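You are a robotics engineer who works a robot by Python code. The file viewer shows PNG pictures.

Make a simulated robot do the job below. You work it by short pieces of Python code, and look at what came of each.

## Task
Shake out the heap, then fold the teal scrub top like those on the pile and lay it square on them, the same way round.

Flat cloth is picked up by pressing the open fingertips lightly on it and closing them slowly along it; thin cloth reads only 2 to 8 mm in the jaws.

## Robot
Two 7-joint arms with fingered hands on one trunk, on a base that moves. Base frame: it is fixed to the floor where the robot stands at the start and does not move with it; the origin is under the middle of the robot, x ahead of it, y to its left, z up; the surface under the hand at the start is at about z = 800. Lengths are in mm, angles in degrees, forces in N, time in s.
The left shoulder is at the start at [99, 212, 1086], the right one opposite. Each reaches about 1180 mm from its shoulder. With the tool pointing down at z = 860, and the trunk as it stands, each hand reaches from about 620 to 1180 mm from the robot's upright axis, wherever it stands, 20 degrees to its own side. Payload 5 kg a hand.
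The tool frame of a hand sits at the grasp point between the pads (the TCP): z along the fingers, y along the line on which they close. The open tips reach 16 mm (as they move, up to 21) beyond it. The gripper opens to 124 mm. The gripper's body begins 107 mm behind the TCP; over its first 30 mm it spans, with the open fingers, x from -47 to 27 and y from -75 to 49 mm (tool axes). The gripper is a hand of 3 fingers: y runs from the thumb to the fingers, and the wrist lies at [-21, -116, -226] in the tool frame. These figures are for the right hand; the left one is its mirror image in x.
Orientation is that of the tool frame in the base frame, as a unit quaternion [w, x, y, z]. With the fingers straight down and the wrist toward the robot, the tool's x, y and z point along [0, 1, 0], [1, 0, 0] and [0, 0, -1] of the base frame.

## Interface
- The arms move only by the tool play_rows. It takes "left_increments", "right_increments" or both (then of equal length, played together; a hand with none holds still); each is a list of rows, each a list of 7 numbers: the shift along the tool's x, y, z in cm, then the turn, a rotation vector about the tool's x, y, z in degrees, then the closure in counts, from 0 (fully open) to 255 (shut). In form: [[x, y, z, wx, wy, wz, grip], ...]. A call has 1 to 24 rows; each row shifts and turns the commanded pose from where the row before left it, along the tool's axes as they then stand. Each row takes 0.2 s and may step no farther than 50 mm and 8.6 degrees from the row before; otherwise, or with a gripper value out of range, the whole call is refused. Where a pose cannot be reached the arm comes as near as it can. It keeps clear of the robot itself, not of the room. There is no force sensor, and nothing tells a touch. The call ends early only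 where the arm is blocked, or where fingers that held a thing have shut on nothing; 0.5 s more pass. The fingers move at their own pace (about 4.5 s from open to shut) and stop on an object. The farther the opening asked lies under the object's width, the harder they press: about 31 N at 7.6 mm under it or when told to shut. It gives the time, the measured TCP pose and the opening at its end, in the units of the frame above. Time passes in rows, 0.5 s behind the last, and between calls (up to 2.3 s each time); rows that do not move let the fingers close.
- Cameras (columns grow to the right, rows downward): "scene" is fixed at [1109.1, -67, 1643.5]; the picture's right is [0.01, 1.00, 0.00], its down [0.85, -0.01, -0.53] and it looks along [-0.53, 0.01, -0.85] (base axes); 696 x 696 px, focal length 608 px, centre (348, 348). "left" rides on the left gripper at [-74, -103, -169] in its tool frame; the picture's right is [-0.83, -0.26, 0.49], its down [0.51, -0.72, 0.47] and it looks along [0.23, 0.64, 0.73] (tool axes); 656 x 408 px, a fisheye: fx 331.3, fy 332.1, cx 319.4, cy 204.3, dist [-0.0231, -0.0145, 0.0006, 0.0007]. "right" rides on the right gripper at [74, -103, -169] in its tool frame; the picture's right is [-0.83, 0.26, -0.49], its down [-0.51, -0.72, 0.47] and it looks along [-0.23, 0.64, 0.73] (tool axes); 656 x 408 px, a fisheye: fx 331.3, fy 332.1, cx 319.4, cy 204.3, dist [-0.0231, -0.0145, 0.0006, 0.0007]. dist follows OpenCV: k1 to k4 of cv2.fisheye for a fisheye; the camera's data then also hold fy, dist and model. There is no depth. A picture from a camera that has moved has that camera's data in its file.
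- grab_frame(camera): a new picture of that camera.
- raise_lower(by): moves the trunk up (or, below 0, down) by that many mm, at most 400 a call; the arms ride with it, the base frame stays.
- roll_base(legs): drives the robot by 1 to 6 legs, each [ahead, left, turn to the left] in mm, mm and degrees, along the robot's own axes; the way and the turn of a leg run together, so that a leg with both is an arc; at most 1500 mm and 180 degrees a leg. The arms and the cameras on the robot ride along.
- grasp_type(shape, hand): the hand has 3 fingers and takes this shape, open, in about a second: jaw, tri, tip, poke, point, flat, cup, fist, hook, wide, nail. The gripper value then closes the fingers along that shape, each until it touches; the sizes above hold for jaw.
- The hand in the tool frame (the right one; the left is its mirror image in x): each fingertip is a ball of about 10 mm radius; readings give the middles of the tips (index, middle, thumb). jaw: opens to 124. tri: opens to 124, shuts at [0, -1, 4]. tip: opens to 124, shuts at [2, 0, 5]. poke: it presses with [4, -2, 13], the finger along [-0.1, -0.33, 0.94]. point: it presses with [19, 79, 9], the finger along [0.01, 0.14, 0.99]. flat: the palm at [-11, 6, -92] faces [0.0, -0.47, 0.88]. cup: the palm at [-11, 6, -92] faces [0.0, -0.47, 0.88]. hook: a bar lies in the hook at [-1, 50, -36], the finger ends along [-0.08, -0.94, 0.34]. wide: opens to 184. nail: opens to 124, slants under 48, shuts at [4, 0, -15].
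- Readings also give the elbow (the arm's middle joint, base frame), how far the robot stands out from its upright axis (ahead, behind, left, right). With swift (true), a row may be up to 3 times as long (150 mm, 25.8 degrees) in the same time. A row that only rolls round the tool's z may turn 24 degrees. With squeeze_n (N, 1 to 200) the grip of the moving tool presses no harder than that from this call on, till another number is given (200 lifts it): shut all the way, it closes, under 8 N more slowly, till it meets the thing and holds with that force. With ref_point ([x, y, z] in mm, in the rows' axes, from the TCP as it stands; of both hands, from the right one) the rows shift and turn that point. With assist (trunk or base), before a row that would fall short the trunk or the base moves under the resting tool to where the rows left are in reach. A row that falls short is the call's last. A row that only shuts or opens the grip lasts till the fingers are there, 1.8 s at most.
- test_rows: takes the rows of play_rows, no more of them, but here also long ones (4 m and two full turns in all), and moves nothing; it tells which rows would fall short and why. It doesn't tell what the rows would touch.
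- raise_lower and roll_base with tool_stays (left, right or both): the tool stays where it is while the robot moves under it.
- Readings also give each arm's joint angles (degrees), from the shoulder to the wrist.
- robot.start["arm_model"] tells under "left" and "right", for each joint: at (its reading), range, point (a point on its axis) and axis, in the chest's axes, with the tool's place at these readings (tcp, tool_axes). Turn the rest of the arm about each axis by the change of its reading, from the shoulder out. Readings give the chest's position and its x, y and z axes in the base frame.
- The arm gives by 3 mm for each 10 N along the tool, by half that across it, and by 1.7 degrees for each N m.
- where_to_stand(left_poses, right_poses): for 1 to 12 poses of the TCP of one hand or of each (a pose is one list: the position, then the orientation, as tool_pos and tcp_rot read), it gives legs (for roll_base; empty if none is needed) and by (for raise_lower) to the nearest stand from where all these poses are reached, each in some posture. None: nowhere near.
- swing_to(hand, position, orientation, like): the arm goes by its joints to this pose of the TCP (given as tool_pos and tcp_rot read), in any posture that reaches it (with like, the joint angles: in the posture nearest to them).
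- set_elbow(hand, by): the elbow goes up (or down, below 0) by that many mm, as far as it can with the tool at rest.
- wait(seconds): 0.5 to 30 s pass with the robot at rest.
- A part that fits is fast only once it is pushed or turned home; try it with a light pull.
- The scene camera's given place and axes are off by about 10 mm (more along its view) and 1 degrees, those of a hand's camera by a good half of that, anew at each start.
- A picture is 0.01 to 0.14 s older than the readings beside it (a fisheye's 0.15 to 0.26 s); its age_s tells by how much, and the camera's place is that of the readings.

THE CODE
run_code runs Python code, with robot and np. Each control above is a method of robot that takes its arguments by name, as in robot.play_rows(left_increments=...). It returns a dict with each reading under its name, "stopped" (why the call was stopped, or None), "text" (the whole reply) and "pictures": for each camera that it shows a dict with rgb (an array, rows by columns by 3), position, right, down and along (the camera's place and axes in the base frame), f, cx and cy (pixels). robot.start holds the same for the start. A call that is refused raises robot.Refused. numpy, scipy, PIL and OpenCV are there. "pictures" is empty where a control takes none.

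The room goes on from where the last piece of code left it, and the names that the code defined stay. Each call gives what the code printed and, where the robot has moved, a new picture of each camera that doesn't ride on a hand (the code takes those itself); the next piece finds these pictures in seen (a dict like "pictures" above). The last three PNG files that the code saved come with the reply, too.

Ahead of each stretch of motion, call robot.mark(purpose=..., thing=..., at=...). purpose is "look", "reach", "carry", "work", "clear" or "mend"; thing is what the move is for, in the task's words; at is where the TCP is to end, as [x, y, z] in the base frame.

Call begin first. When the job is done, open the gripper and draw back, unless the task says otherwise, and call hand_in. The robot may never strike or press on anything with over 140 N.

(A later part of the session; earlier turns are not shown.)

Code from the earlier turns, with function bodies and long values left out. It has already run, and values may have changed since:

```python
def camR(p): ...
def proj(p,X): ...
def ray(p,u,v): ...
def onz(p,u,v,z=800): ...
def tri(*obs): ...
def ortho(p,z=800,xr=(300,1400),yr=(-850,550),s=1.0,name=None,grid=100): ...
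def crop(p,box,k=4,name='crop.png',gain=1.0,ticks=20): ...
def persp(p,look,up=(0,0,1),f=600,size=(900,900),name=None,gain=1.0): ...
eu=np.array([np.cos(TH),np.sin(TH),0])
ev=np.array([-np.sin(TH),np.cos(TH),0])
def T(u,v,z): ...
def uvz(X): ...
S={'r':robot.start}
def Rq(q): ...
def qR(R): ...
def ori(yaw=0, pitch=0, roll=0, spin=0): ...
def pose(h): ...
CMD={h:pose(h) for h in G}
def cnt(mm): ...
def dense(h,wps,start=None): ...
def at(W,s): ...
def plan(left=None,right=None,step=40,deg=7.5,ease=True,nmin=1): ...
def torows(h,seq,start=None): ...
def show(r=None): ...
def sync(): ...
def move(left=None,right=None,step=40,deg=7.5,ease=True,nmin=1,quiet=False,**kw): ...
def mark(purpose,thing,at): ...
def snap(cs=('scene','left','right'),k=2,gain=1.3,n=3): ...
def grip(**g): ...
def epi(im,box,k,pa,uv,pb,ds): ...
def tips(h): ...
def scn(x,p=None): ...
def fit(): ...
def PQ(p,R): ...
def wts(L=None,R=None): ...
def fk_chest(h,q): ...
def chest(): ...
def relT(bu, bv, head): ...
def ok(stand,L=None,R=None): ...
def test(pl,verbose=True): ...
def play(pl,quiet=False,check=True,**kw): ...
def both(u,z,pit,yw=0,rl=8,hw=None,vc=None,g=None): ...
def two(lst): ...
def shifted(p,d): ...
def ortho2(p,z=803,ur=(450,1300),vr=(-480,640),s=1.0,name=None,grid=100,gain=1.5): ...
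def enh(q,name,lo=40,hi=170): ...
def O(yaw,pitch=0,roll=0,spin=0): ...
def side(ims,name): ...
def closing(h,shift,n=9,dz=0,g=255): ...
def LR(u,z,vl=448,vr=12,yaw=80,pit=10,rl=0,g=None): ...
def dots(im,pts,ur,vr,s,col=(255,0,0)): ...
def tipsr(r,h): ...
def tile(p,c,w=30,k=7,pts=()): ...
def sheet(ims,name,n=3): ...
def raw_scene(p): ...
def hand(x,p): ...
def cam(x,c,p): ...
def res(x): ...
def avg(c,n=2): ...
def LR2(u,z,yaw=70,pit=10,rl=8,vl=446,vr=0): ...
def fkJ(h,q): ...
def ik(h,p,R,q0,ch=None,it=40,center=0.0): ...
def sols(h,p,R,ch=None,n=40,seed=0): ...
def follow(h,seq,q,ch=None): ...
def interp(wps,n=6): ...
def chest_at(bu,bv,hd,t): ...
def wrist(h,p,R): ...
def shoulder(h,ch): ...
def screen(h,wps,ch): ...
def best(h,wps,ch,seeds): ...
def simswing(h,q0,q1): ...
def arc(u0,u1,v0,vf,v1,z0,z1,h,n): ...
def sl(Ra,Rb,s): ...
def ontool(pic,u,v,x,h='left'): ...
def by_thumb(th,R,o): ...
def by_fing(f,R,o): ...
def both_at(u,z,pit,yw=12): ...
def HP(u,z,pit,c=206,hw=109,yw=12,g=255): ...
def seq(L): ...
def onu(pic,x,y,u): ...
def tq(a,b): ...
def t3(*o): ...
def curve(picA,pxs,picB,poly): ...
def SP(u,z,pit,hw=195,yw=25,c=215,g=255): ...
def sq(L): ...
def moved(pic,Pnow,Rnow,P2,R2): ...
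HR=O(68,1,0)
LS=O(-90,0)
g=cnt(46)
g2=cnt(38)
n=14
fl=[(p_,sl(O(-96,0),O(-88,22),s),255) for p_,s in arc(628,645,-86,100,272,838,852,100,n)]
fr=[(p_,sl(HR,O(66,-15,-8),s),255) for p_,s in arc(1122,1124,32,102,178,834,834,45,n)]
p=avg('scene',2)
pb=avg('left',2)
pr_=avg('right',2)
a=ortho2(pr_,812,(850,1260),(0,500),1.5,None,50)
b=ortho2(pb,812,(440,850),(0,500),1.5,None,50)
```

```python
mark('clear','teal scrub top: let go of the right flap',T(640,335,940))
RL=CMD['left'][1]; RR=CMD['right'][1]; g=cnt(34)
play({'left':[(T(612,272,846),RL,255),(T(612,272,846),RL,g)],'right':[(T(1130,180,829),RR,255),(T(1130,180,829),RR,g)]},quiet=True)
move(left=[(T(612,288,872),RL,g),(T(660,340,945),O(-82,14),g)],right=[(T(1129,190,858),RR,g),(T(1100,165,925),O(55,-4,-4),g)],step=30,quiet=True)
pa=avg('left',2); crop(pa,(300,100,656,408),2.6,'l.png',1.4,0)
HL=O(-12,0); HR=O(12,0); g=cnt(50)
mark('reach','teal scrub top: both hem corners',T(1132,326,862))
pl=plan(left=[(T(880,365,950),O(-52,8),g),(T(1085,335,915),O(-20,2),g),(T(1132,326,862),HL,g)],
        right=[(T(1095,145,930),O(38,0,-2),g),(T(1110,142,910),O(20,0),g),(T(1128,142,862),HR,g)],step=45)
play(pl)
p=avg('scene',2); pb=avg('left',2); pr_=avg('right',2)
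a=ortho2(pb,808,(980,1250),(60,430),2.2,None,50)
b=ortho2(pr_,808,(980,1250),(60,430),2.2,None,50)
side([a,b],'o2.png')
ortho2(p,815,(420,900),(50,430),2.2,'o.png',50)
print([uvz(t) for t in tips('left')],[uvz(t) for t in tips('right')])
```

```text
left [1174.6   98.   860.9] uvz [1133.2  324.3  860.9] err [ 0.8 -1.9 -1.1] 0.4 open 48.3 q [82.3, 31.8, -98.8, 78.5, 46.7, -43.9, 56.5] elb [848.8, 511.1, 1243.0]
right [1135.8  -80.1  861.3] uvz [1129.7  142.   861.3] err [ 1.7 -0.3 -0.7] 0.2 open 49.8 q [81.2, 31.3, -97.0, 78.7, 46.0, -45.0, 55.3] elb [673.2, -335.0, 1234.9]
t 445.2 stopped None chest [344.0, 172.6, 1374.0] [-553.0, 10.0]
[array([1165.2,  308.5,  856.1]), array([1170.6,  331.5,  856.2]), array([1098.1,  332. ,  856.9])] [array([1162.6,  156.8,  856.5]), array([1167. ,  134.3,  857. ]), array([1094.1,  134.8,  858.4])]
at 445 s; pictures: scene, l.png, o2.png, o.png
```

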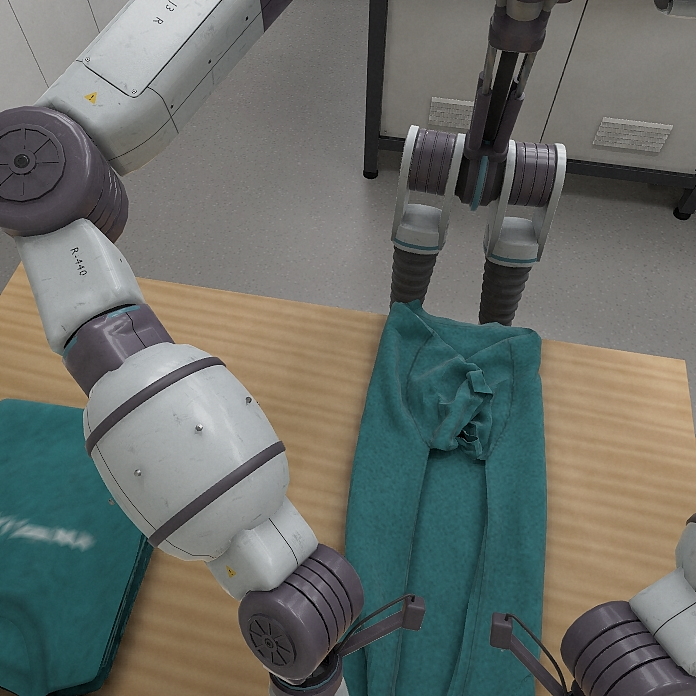

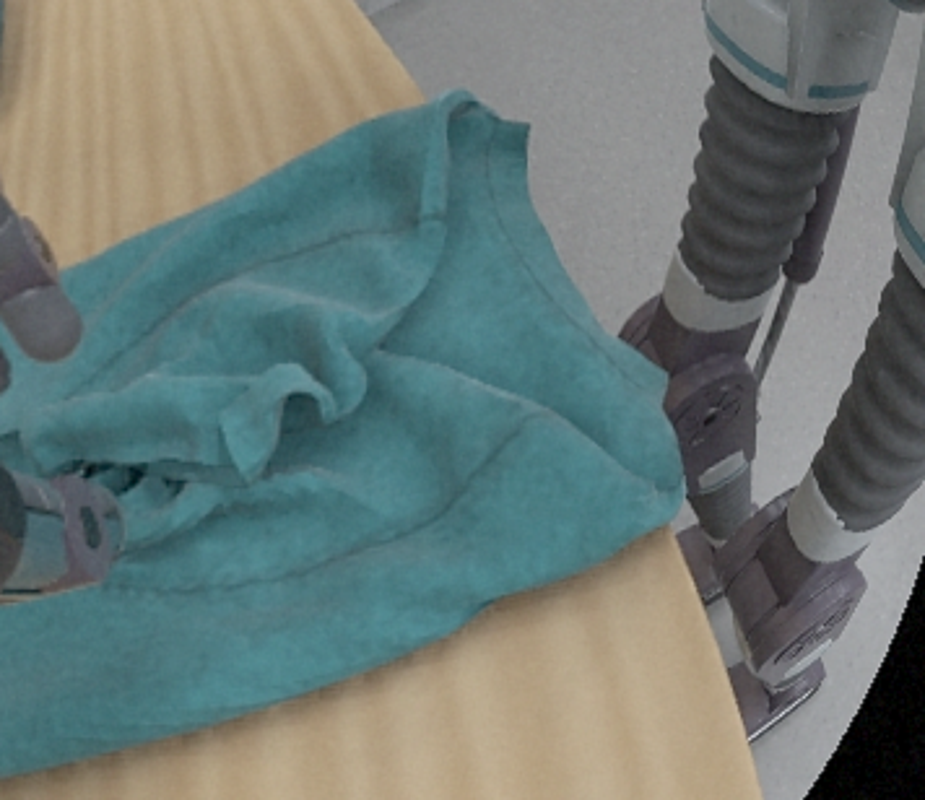

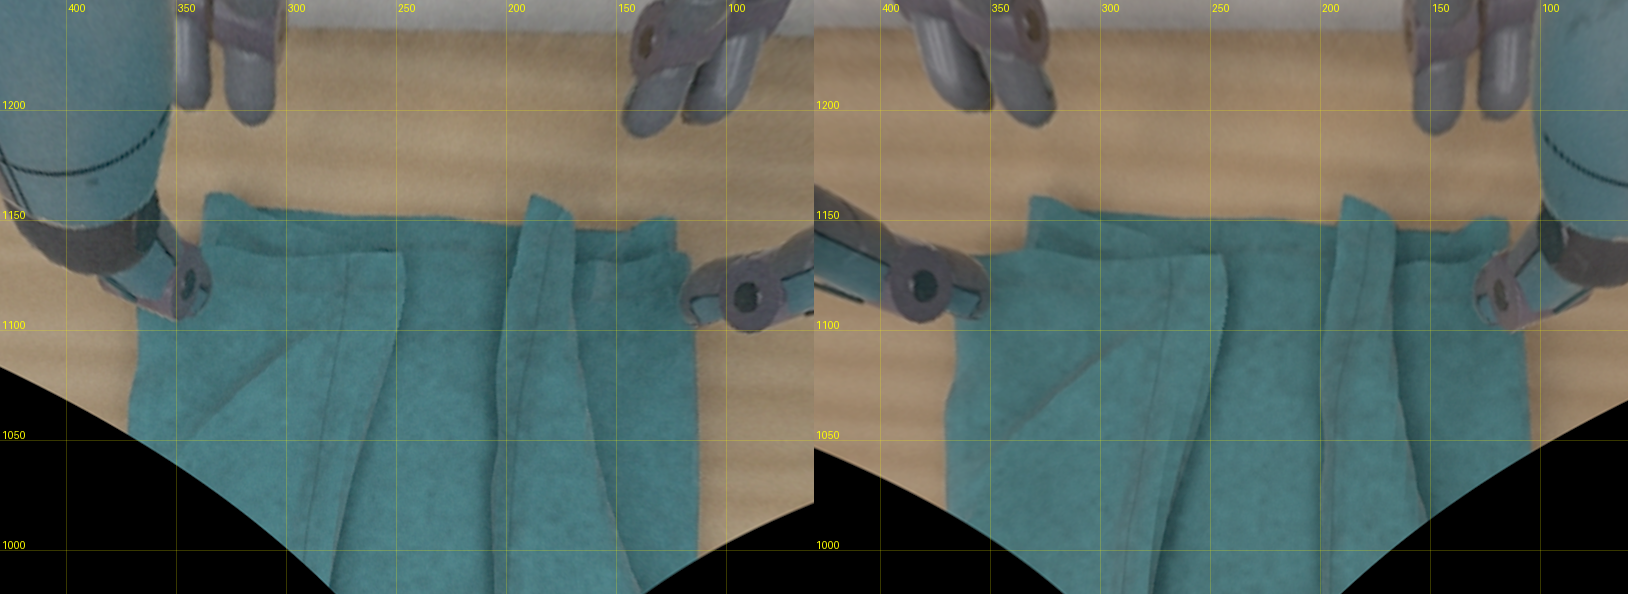

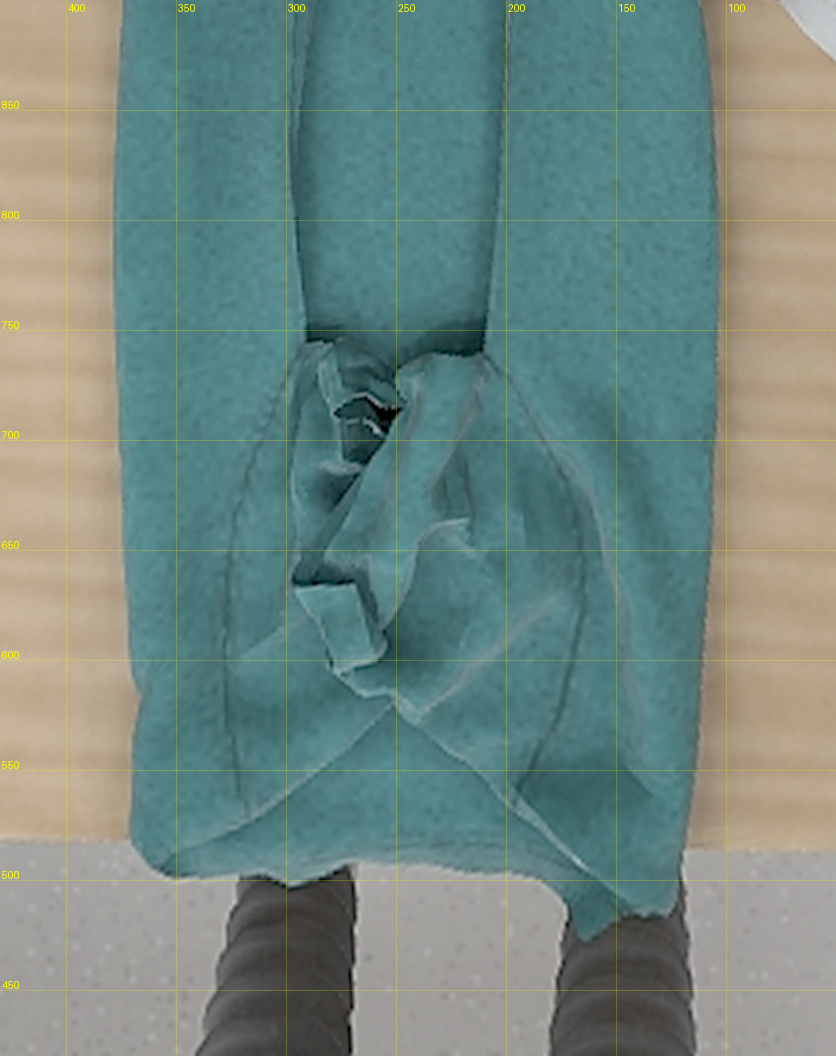

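```python
move(left=[(T(1135,327,838),HL,g),(T(1135,327,816),HL,g)],right=[(T(1129,143,838),HR,g),(T(1129,143,816),HR,g)],step=20)
play({'left':closing('left',-eu*21,10,0),'right':closing('right',-eu*17,10,0)},quiet=True)
mark('work','teal scrub top: fold the hem up to the shoulders',T(1098,330,875))
move(left=[(T(1111,327,842),HL,255),(T(1098,330,875),HL,255)],right=[(T(1109,143,842),HR,255),(T(1097,140,875),HR,255)],step=18)
pb=avg('left',2); pr_=avg('right',2)
crop(pb,(0,0,656,408),1.5,'l.png',1.3,0);crop(pr_,(0,0,656,408),1.5,'r.png',1.3,0)
```

```text
left [1176.7   98.4  818.7] uvz [1135.2  325.1  818.7] err [-0.2 -1.9  2.7] 0.3 open 48.8 q [78.8, 29.7, -98.5, 73.6, 45.4, -41.0, 55.6] elb [843.9, 495.9, 1217.0]
right [1136.6  -78.8  821. ] uvz [1130.3  143.5  821. ] err [1.3 0.2 5. ] 0.2 open 50.2 q [77.9, 29.3, -96.7, 74.1, 44.7, -42.3, 54.6] elb [675.0, -319.0, 1211.1]
t 446.5 stopped None chest [341.2, 173.3, 1374.5] [-553.0, 10.0]
left [1141.7  109.9  873.7] uvz [1098.6  329.6  873.7] err [ 0.5 -0.5 -1.3] 0.2 open 0.0 q [82.7, 35.5, -98.4, 86.4, 43.8, -47.6, 60.0] elb [841.1, 539.9, 1248.0]
right [1105.1  -75.8  873.7] uvz [1098.8  140.3  873.7] err [ 1.8 -0.1 -1.3] 0.2 open 0.0 q [81.5, 34.5, -96.6, 85.8, 43.3, -48.2, 58.7] elb [657.1, -355.9, 1239.9]
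t 451.5 stopped None chest [345.3, 172.4, 1373.5] [-553.0, 10.0]
at 452 s; pictures: scene, l.png, r.png
```

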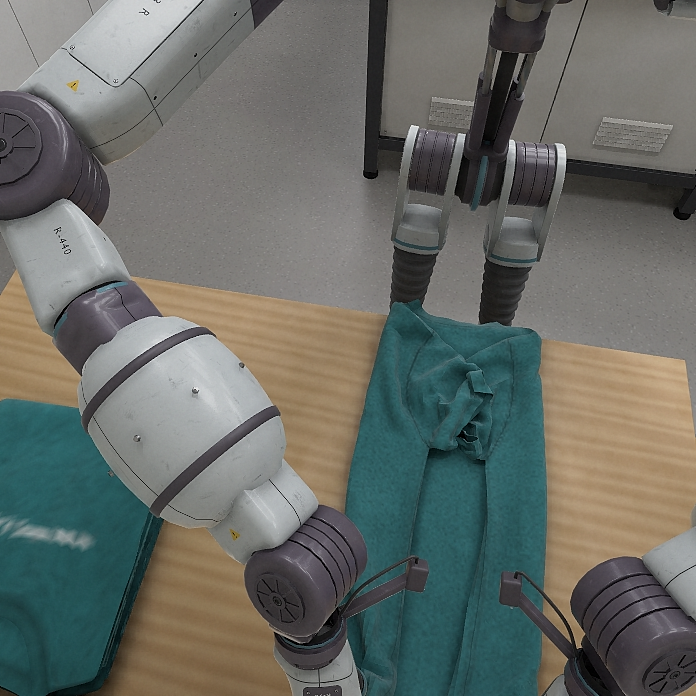

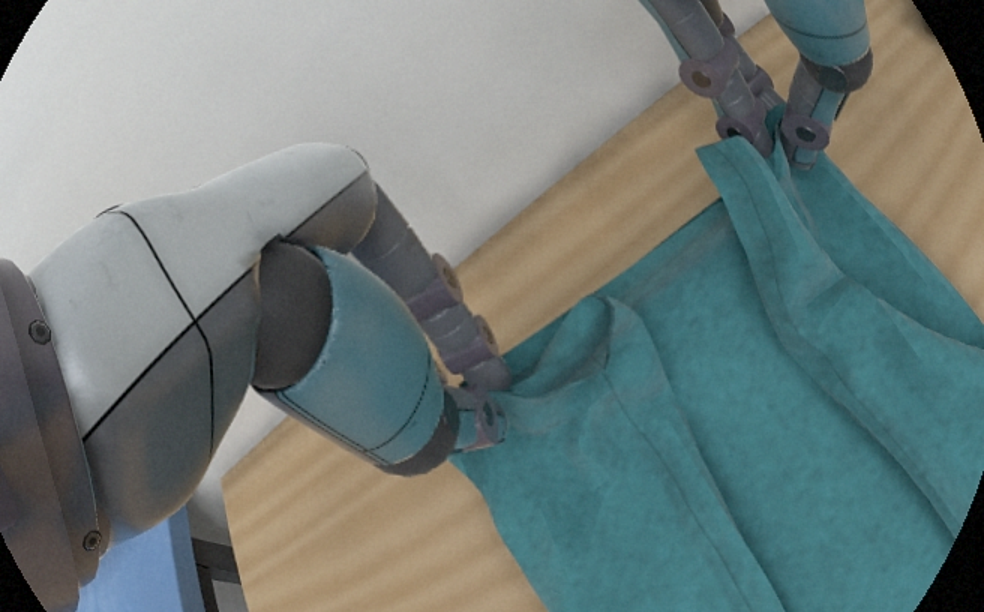

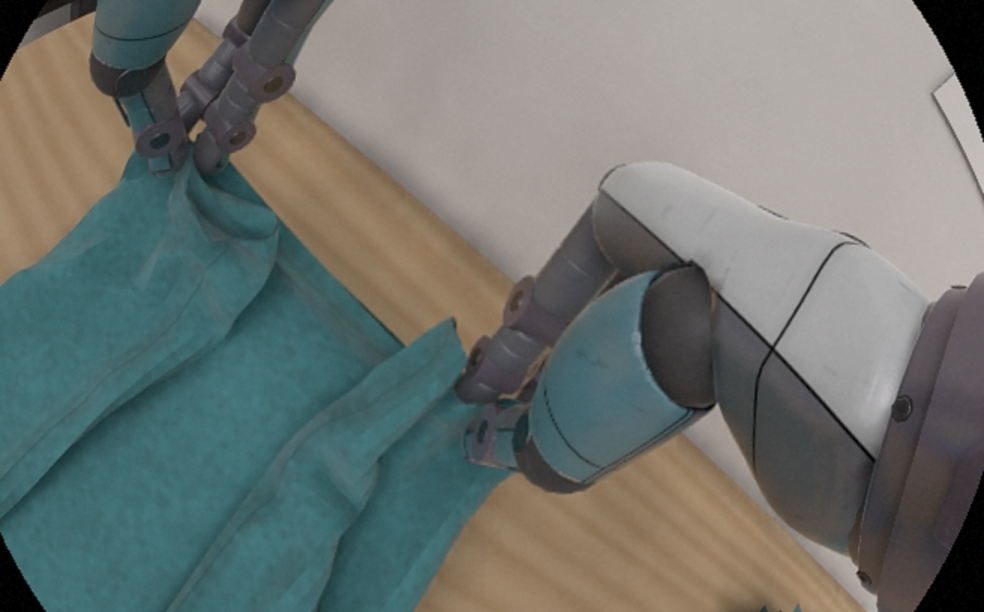

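```python
show()
ps=avg('scene',3); pl_=avg('left',3); pr_=avg('right',3)
from PIL import Image
Image.fromarray(np.clip(ps['rgb'],0,255).astype('uint8')).save('s.png')
Image.fromarray(np.clip(np.vstack([pl_['rgb'],pr_['rgb']]),0,255).astype('uint8')).save('h.png')
```

```text
left [1141.7  109.9  873.7] uvz [1098.6  329.6  873.7] err [ 0.5 -0.5 -1.3] 0.2 open 0.0 q [82.7, 35.5, -98.4, 86.4, 43.8, -47.6, 60.0] elb [841.1, 539.9, 1248.0]
right [1105.1  -75.8  873.7] uvz [1098.8  140.3  873.7] err [ 1.8 -0.1 -1.3] 0.2 open 0.0 q [81.5, 34.5, -96.6, 85.8, 43.3, -48.2, 58.7] elb [657.1, -355.9, 1239.9]
t 451.5 stopped None chest [345.3, 172.4, 1373.5] [-553.0, 10.0]
at 454 s; pictures: s.png, h.png
```

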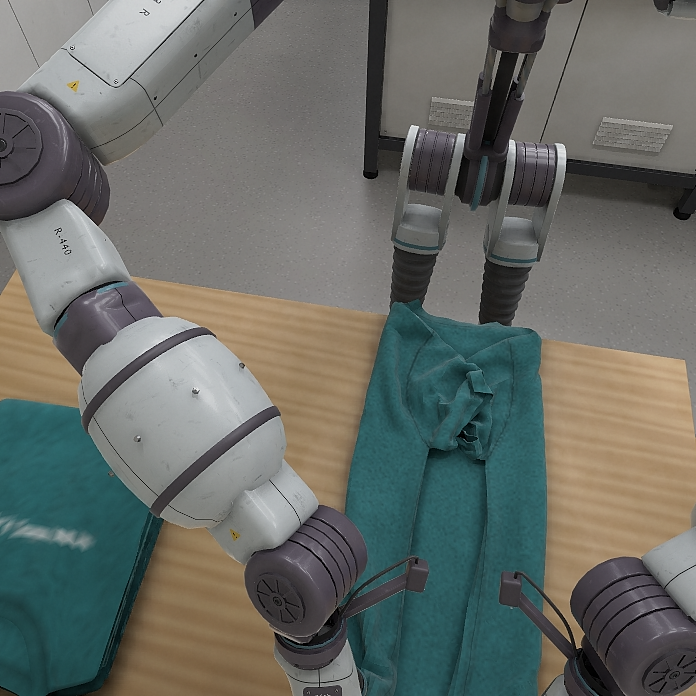

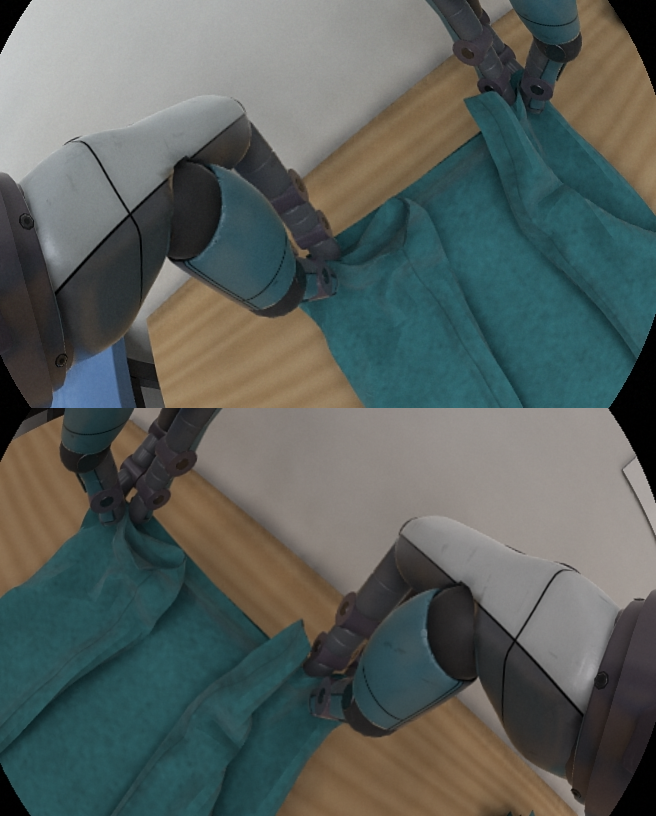

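```python
print(S['r']['text'])
c1=crop(pl_,(220,60,620,360),2,None,1.4); c2=crop(pr_,(40,60,440,360),2,None,1.4); side([c1,c2],'h.png')
```

```text
time_s: 451.5
left_tool_pos: [1141.7, 109.9, 873.7]
left_tcp_rot: [-0.002, 0.835, 0.55, 0.0]
left_opening: 0.0
left_shape: jaw
left_fingertips: [[-8.3, 6.4, 5.0], [17.4, -3.0, 1.7], [0.8, -13.0, 4.2]]
left_joint angles: [82.7, 35.5, -98.4, 86.4, 43.8, -47.6, 60.0]
left_elbow: [841.1, 539.9, 1248.0]
right_tool_pos: [1105.1, -75.8, 873.7]
right_tcp_rot: [0.001, 0.703, 0.711, -0.001]
right_opening: 0.0
right_shape: jaw
right_fingertips: [[9.0, 2.5, 4.7], [-17.4, 1.8, 5.3], [-3.2, -14.5, 4.4]]
right_joint angles: [81.5, 34.5, -96.6, 85.8, 43.3, -48.2, 58.7]
right_elbow: [657.1, -355.9, 1239.9]
left joints allow a turn about the tool's z of: [30.0, -160.0]
right joints allow a turn about the tool's z of: [150.0, -30.0]
trunk travel left (down, up): [-553.0, 10.0]
robot x, y, heading: [349.9, 171.6, -11.5]
stands out: [840.0, 260.0, 550.0, 540.0]
chest position: [345.3, 172.4, 1373.5]
chest axes: [[0.9663, -0.2003, -0.1616], [0.203, 0.9792, -0.0001], [0.1583, -0.0327, 0.9869]]
at 454 s; pictures: h.png
```

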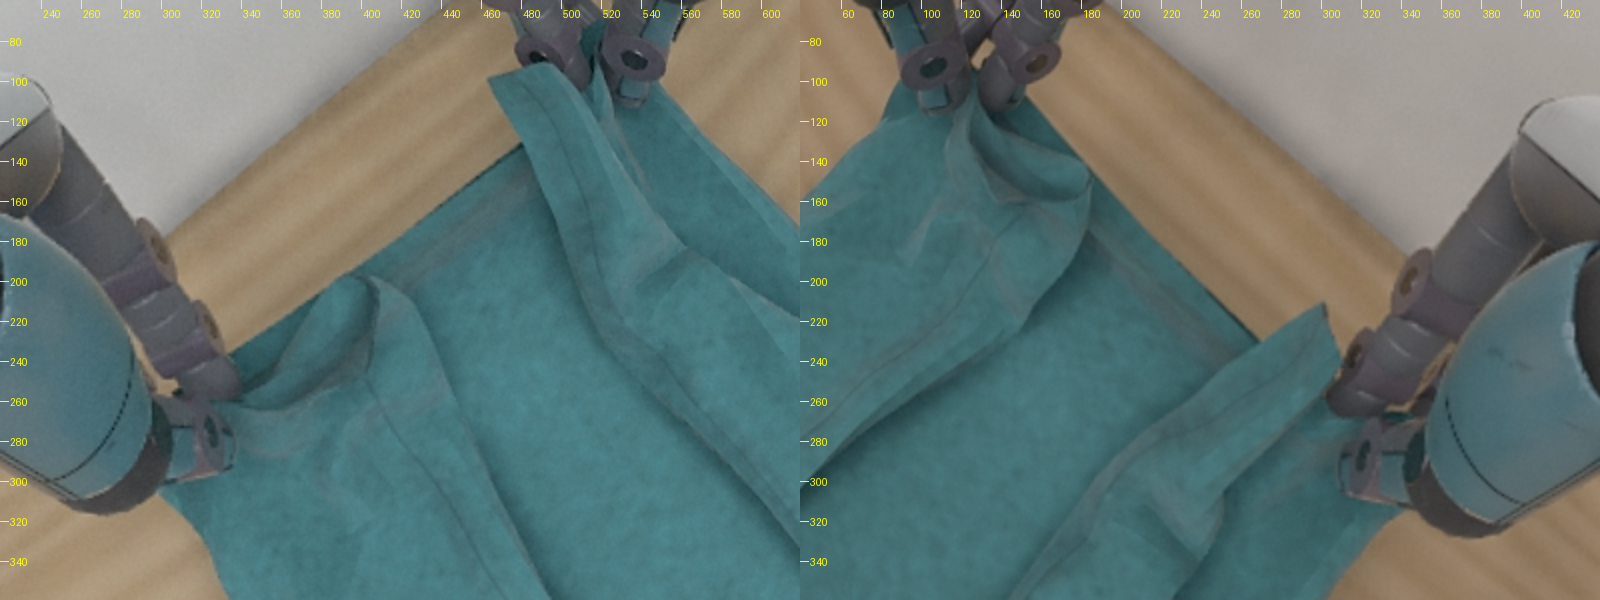

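```python
mark('work','fold the hem up to the shoulders',T(545,242,850))
pl=plan(**seq([(1055,945,3,237,96,12),(985,1000,8,239,97,12)]),step=26)
play(pl)
ps=avg('scene',2); pl_=avg('left',2); pr_=avg('right',2)
Image.fromarray(np.clip(np.vstack([pl_['rgb'],pr_['rgb']]),0,255).astype('uint8')).save('h.png')
```

```text
left [1031.4  137.4  999.4] uvz [985.1 335.1 999.4] err [-0.1 -0.9 -0.6] 0.3 open 0.0 q [86.3, 48.7, -95.4, 116.0, 32.6, -60.5, 72.8] elb [801.9, 637.1, 1291.1]
right [995.7 -51.5 999.5] uvz [986.7 142.9 999.5] err [ 1.9  0.5 -0.5] 0.3 open 0.0 q [84.9, 46.7, -93.7, 115.3, 31.9, -61.6, 72.0] elb [591.1, -426.0, 1280.0]
t 456.4 stopped None chest [345.2, 172.4, 1373.7] [-553.0, 10.0]
at 457 s; pictures: scene, h.png
```

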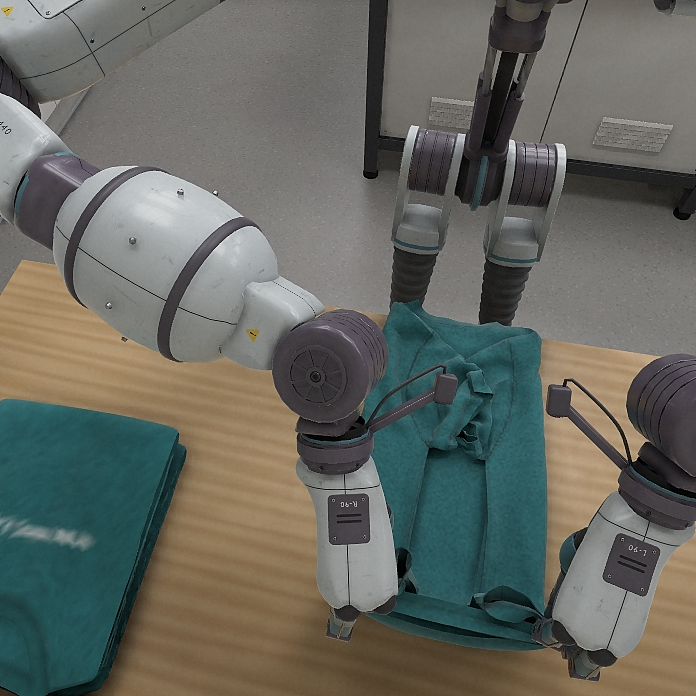

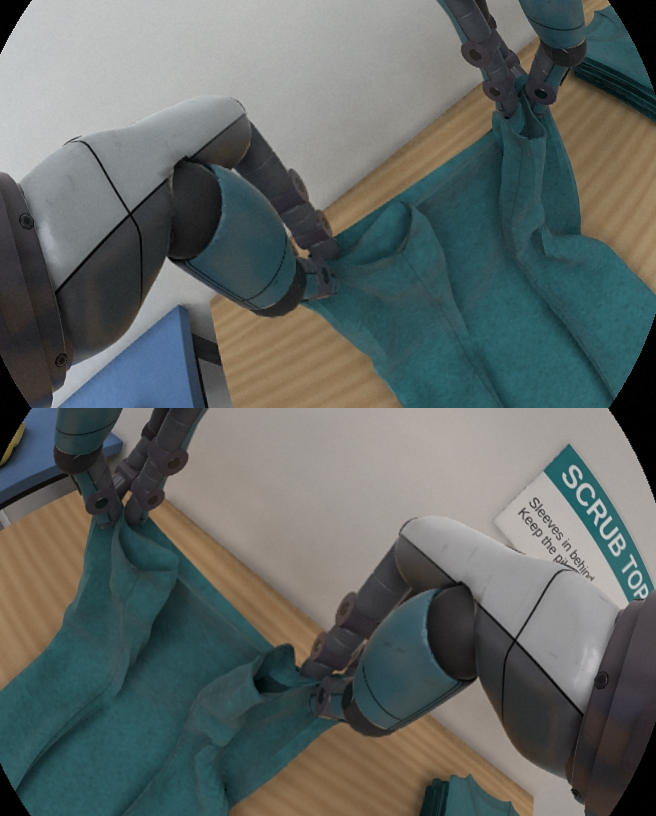

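```python
r=robot.roll_base(legs=[[-240,0,0]]); S['r']=r; sync(); show(); print(r['robot x, y, heading'], uvz(np.r_[r['robot x, y, heading'][:2],0]))
ps=avg('scene',2); pl_=avg('left',2); pr_=avg('right',2)
Image.fromarray(np.clip(np.vstack([pl_['rgb'],pr_['rgb']]),0,255).astype('uint8')).save('h.png')
```

```text
left [794.6 190.3 998.6] uvz [742.5 341.  998.6] err [0. 0. 0.] 0.0 open 0.0 q [86.2, 48.7, -95.4, 116.0, 32.2, -60.5, 72.9] elb [561.0, 688.1, 1290.0]
right [759.7   1.2 998.7] uvz [745.  148.7 998.7] err [0. 0. 0.] 0.0 open 0.0 q [84.8, 46.7, -93.7, 115.3, 31.8, -61.6, 72.0] elb [356.9, -374.9, 1280.0]
t 460.0 stopped None chest [108.0, 220.5, 1373.5] [-553.0, 10.0]
[111.6, 220.9, -11.4] [ 66.6 238.4   0. ]
at 460 s; pictures: scene, h.png
```

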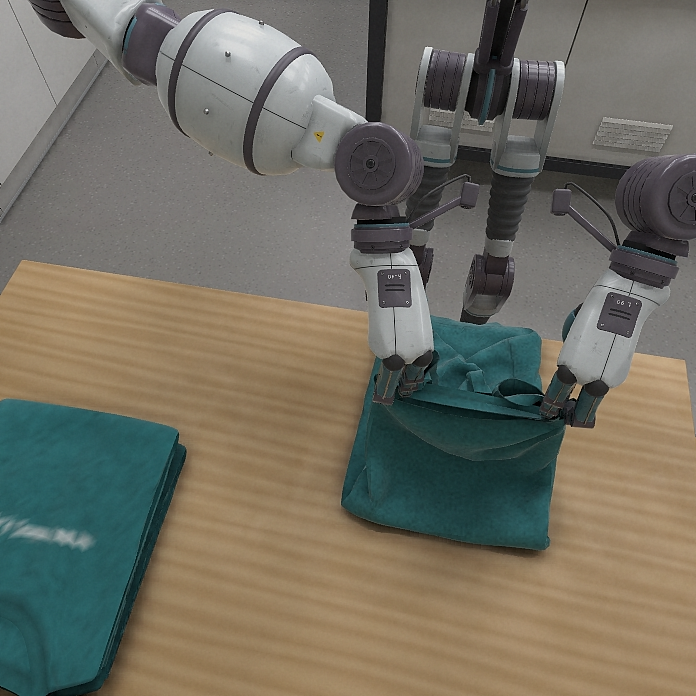

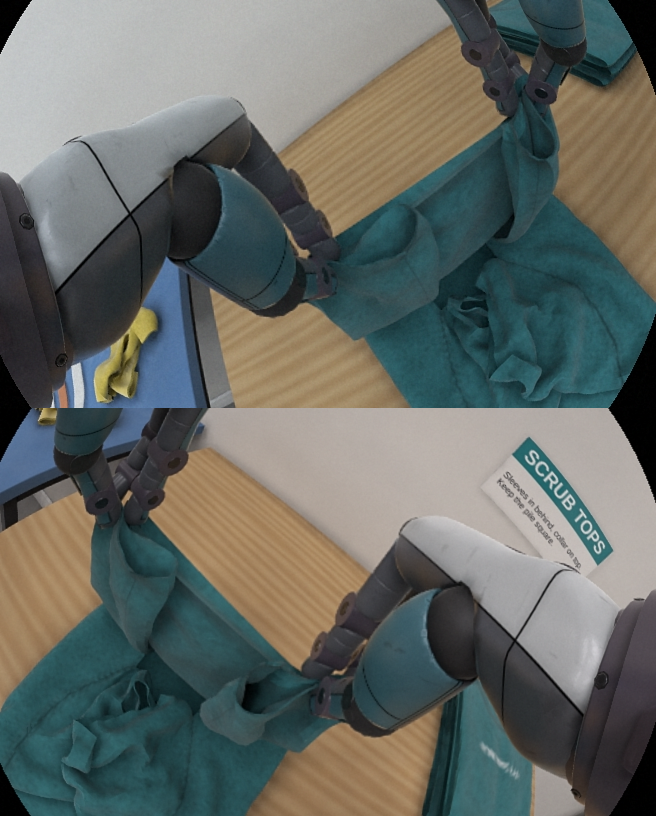

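```python
print([uvz(onz(ps,x,y,812)).round() for x,y in [(343,508),(440,536),(547,549)]])
pl=plan(**seq([(660,965,10,243,99,12),(590,905,12,243,101,12)]),step=26)
play(pl)
ps=avg('scene',3); pl_=avg('left',2); pr_=avg('right',2)
Image.fromarray(np.clip(np.vstack([pl_['rgb'],pr_['rgb']]),0,255).astype('uint8')).save('h.png')
ortho2(ps,815,(400,950),(0,480),1.8,'o.png',50)
```

```text
[array([848., 101., 812.]), array([864., 237., 812.]), array([857., 380., 812.])]
left [645.8 222.5 904.5] uvz [590.3 343.7 904.5] err [ 0.2 -0.4 -0.5] 0.2 open 0.0 q [71.7, 54.3, -100.8, 130.9, 4.7, -66.6, 87.4] elb [505.0, 731.9, 1222.0]
right [606.9  24.2 904. ] uvz [590.6 141.6 904. ] err [ 0.6 -0.5 -1. ] 0.1 open 0.0 q [70.2, 52.6, -99.1, 130.5, 4.8, -67.9, 86.4] elb [285.1, -397.0, 1211.0]
t 463.4 stopped None chest [107.3, 220.8, 1373.5] [-553.0, 10.0]
at 464 s; pictures: scene, h.png, o.png
```

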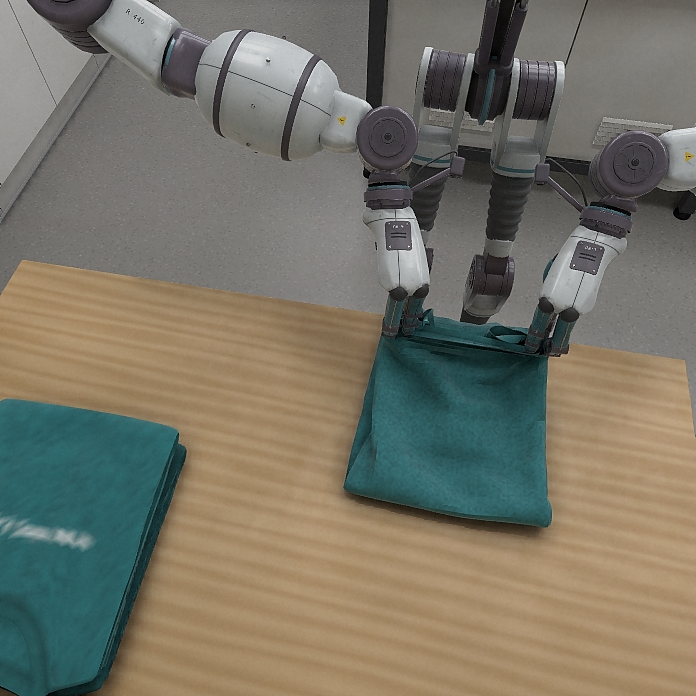

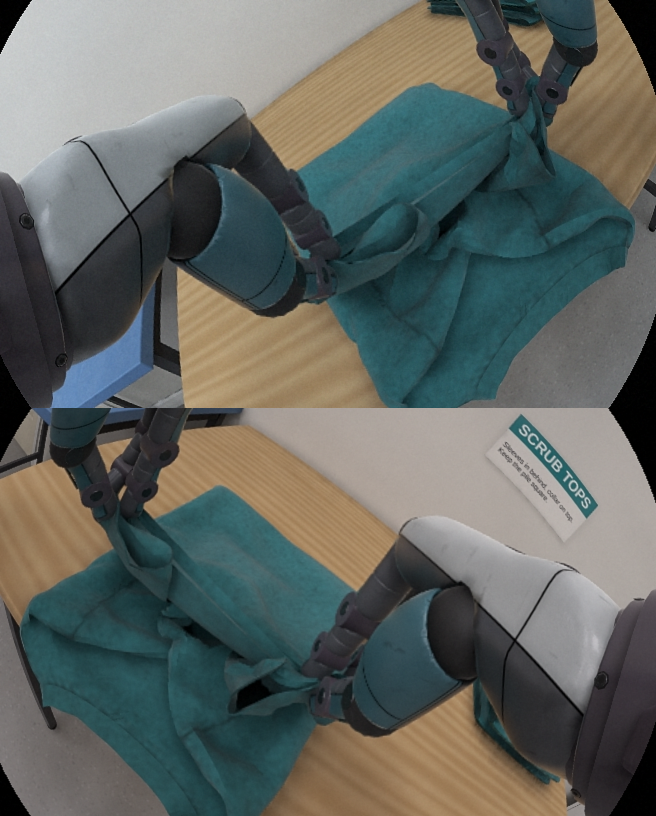

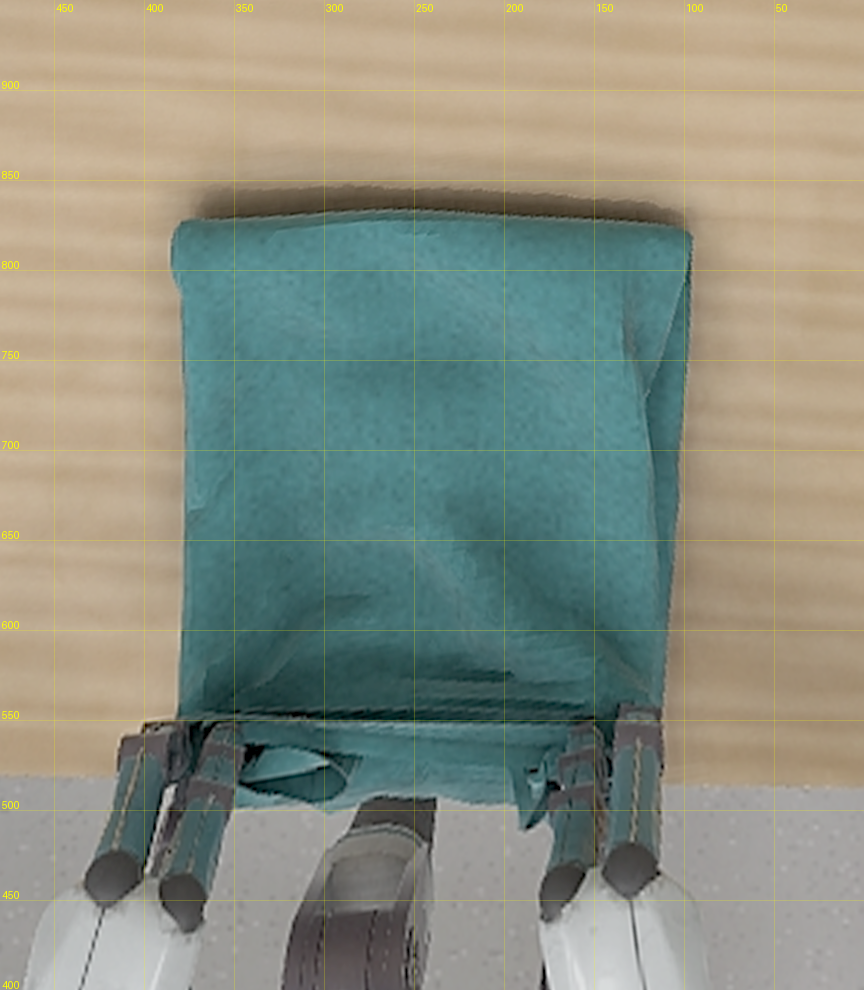

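```python
pl=plan(**seq([(562,880,12,242,102,12),(540,858,12,241,103,12)]),step=16)
play(pl)
ps=avg('scene',3); pl_=avg('left',2); pr_=avg('right',2)
Image.fromarray(np.clip(np.vstack([pl_['rgb'],pr_['rgb']]),0,255).astype('uint8')).save('h.png')
ortho2(ps,820,(400,950),(0,480),1.8,'o.png',50)
```

```text
left [596.2 232.6 858.1] uvz [539.7 344.  858.1] err [-0.3  0.   0.1] 0.1 open 0.0 q [64.8, 54.4, -102.9, 131.9, -4.9, -68.4, 90.8] elb [485.0, 737.2, 1189.1]
right [556.7  30.1 857.6] uvz [540.3 137.7 857.6] err [ 0.2 -0.4 -0.4] 0.1 open 0.0 q [64.2, 53.2, -102.1, 131.6, -4.6, -69.2, 90.2] elb [262.2, -395.0, 1183.0]
t 467.3 stopped None chest [107.6, 220.9, 1373.2] [-553.0, 10.0]
at 468 s; pictures: scene, h.png, o.png
```

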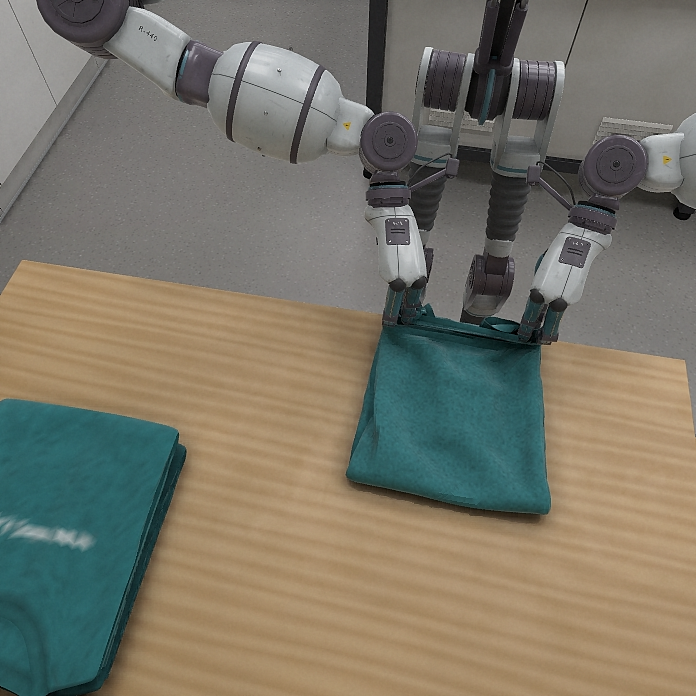

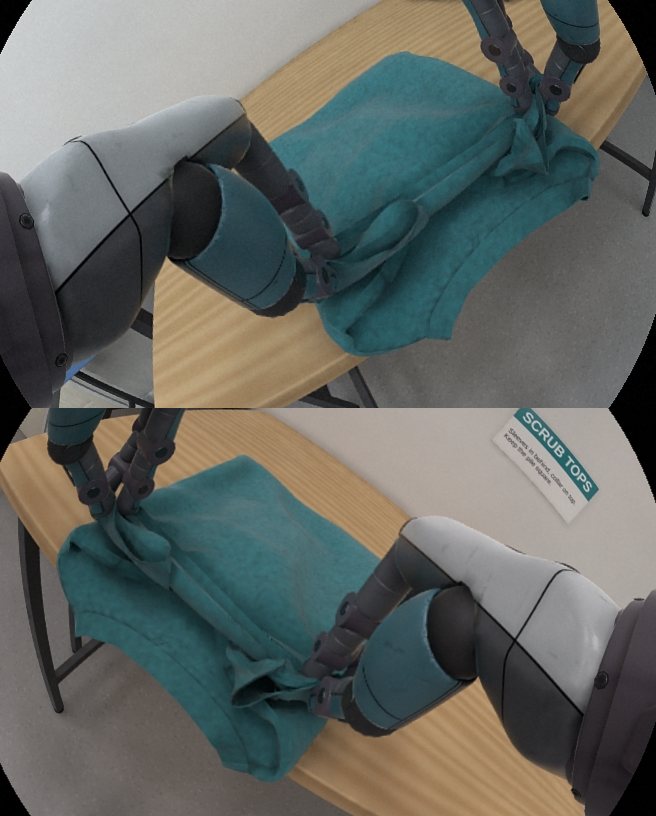

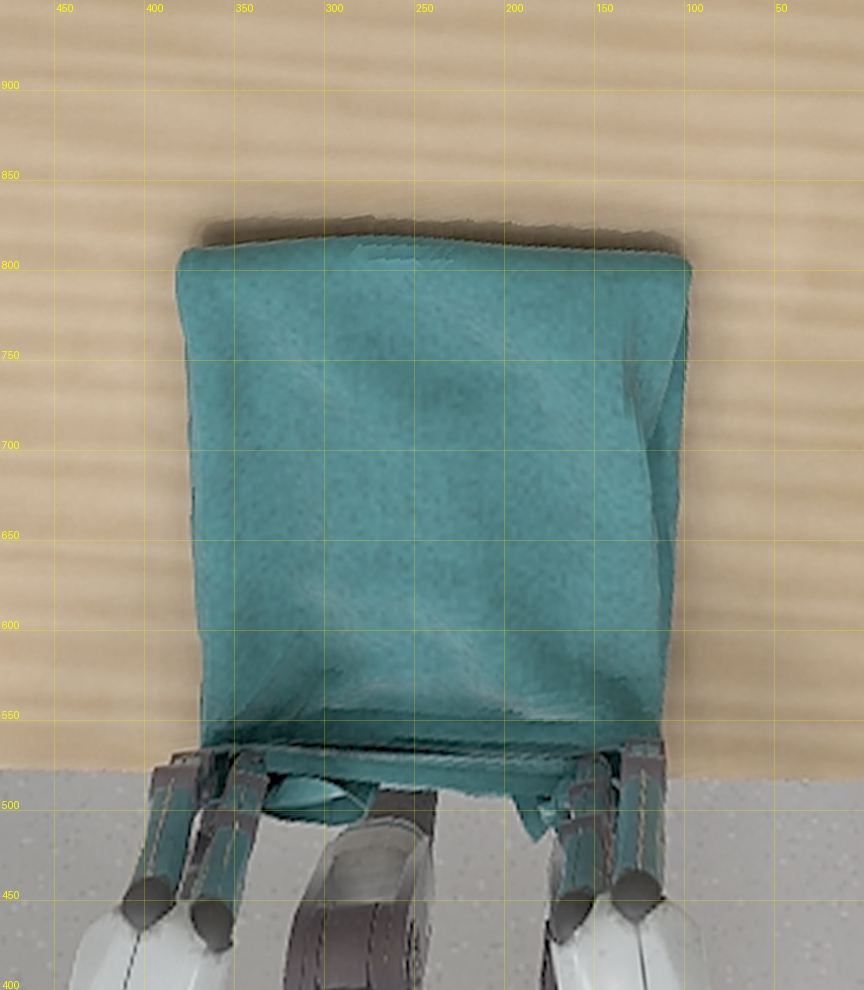

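```python
pl=plan(**seq([(535,846,12,241,103,12)]),step=8)
play(pl,quiet=True)
mark('clear','folded scrub top',T(520,241,900))
grip(left=cnt(38),right=cnt(38))
pl_=avg('left',2); pr_=avg('right',2)
Image.fromarray(np.clip(np.vstack([pl_['rgb'],pr_['rgb']]),0,255).astype('uint8')).save('h.png')
```

```text
left [591.8 233.7 845.5] uvz [535.1 344.2 845.5] err [ 0.2  0.2 -0.5] 0.1 open 37.6 q [64.2, 53.9, -104.1, 131.1, -6.5, -68.2, 91.9] elb [484.0, 734.8, 1185.1]
right [551.5  30.6 845.3] uvz [535.1 137.1 845.3] err [-0.1 -0.9 -0.7] 0.1 open 39.3 q [62.9, 53.0, -102.6, 130.8, -6.2, -68.8, 90.9] elb [259.0, -393.8, 1177.1]
t 473.0 stopped None chest [107.3, 220.9, 1373.4] [-553.0, 10.0]
at 473 s; pictures: scene, h.png
```

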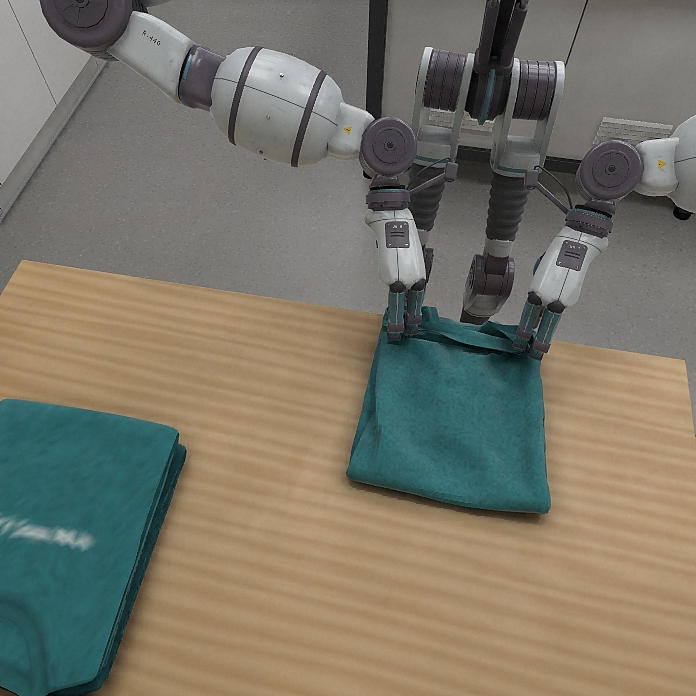

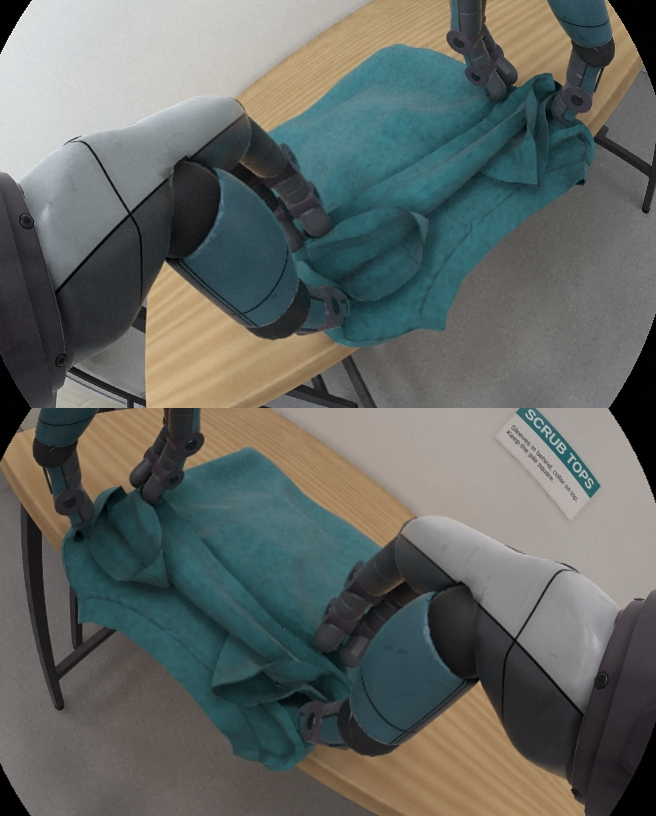

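```python
g=cnt(38)
pl=plan(**seq([(522,850,13,241,103,12,g),(498,856,15,241,103,12,g),(495,885,18,241,104,12,g),(540,935,18,241,108,12,g)]),step=18)
print(test(pl))
play(pl)
ps=avg('scene',3); pl_=avg('left',2); pr_=avg('right',2)
Image.fromarray(np.clip(np.vstack([pl_['rgb'],pr_['rgb']]),0,255).astype('uint8')).save('h.png')
ortho2(ps,820,(400,950),(0,480),1.8,'o.png',50)
```

```text
every row is in reach
True
left [596.9 237.6 934.3] uvz [539.4 349.  934.3] err [-0.6  0.1 -0.7] 0.2 open 37.8 q [67.9, 58.0, -101.7, 139.7, -6.7, -72.3, 90.3] elb [477.9, 757.1, 1217.0]
right [555.7  24.9 934.1] uvz [540.3 132.4 934.1] err [ 0.2 -0.7 -0.9] 0.2 open 39.3 q [66.8, 56.8, -100.2, 139.3, -6.4, -72.8, 89.3] elb [247.9, -411.9, 1207.9]
t 475.5 stopped None chest [107.3, 220.8, 1373.4] [-553.0, 10.0]
at 476 s; pictures: scene, h.png, o.png
```

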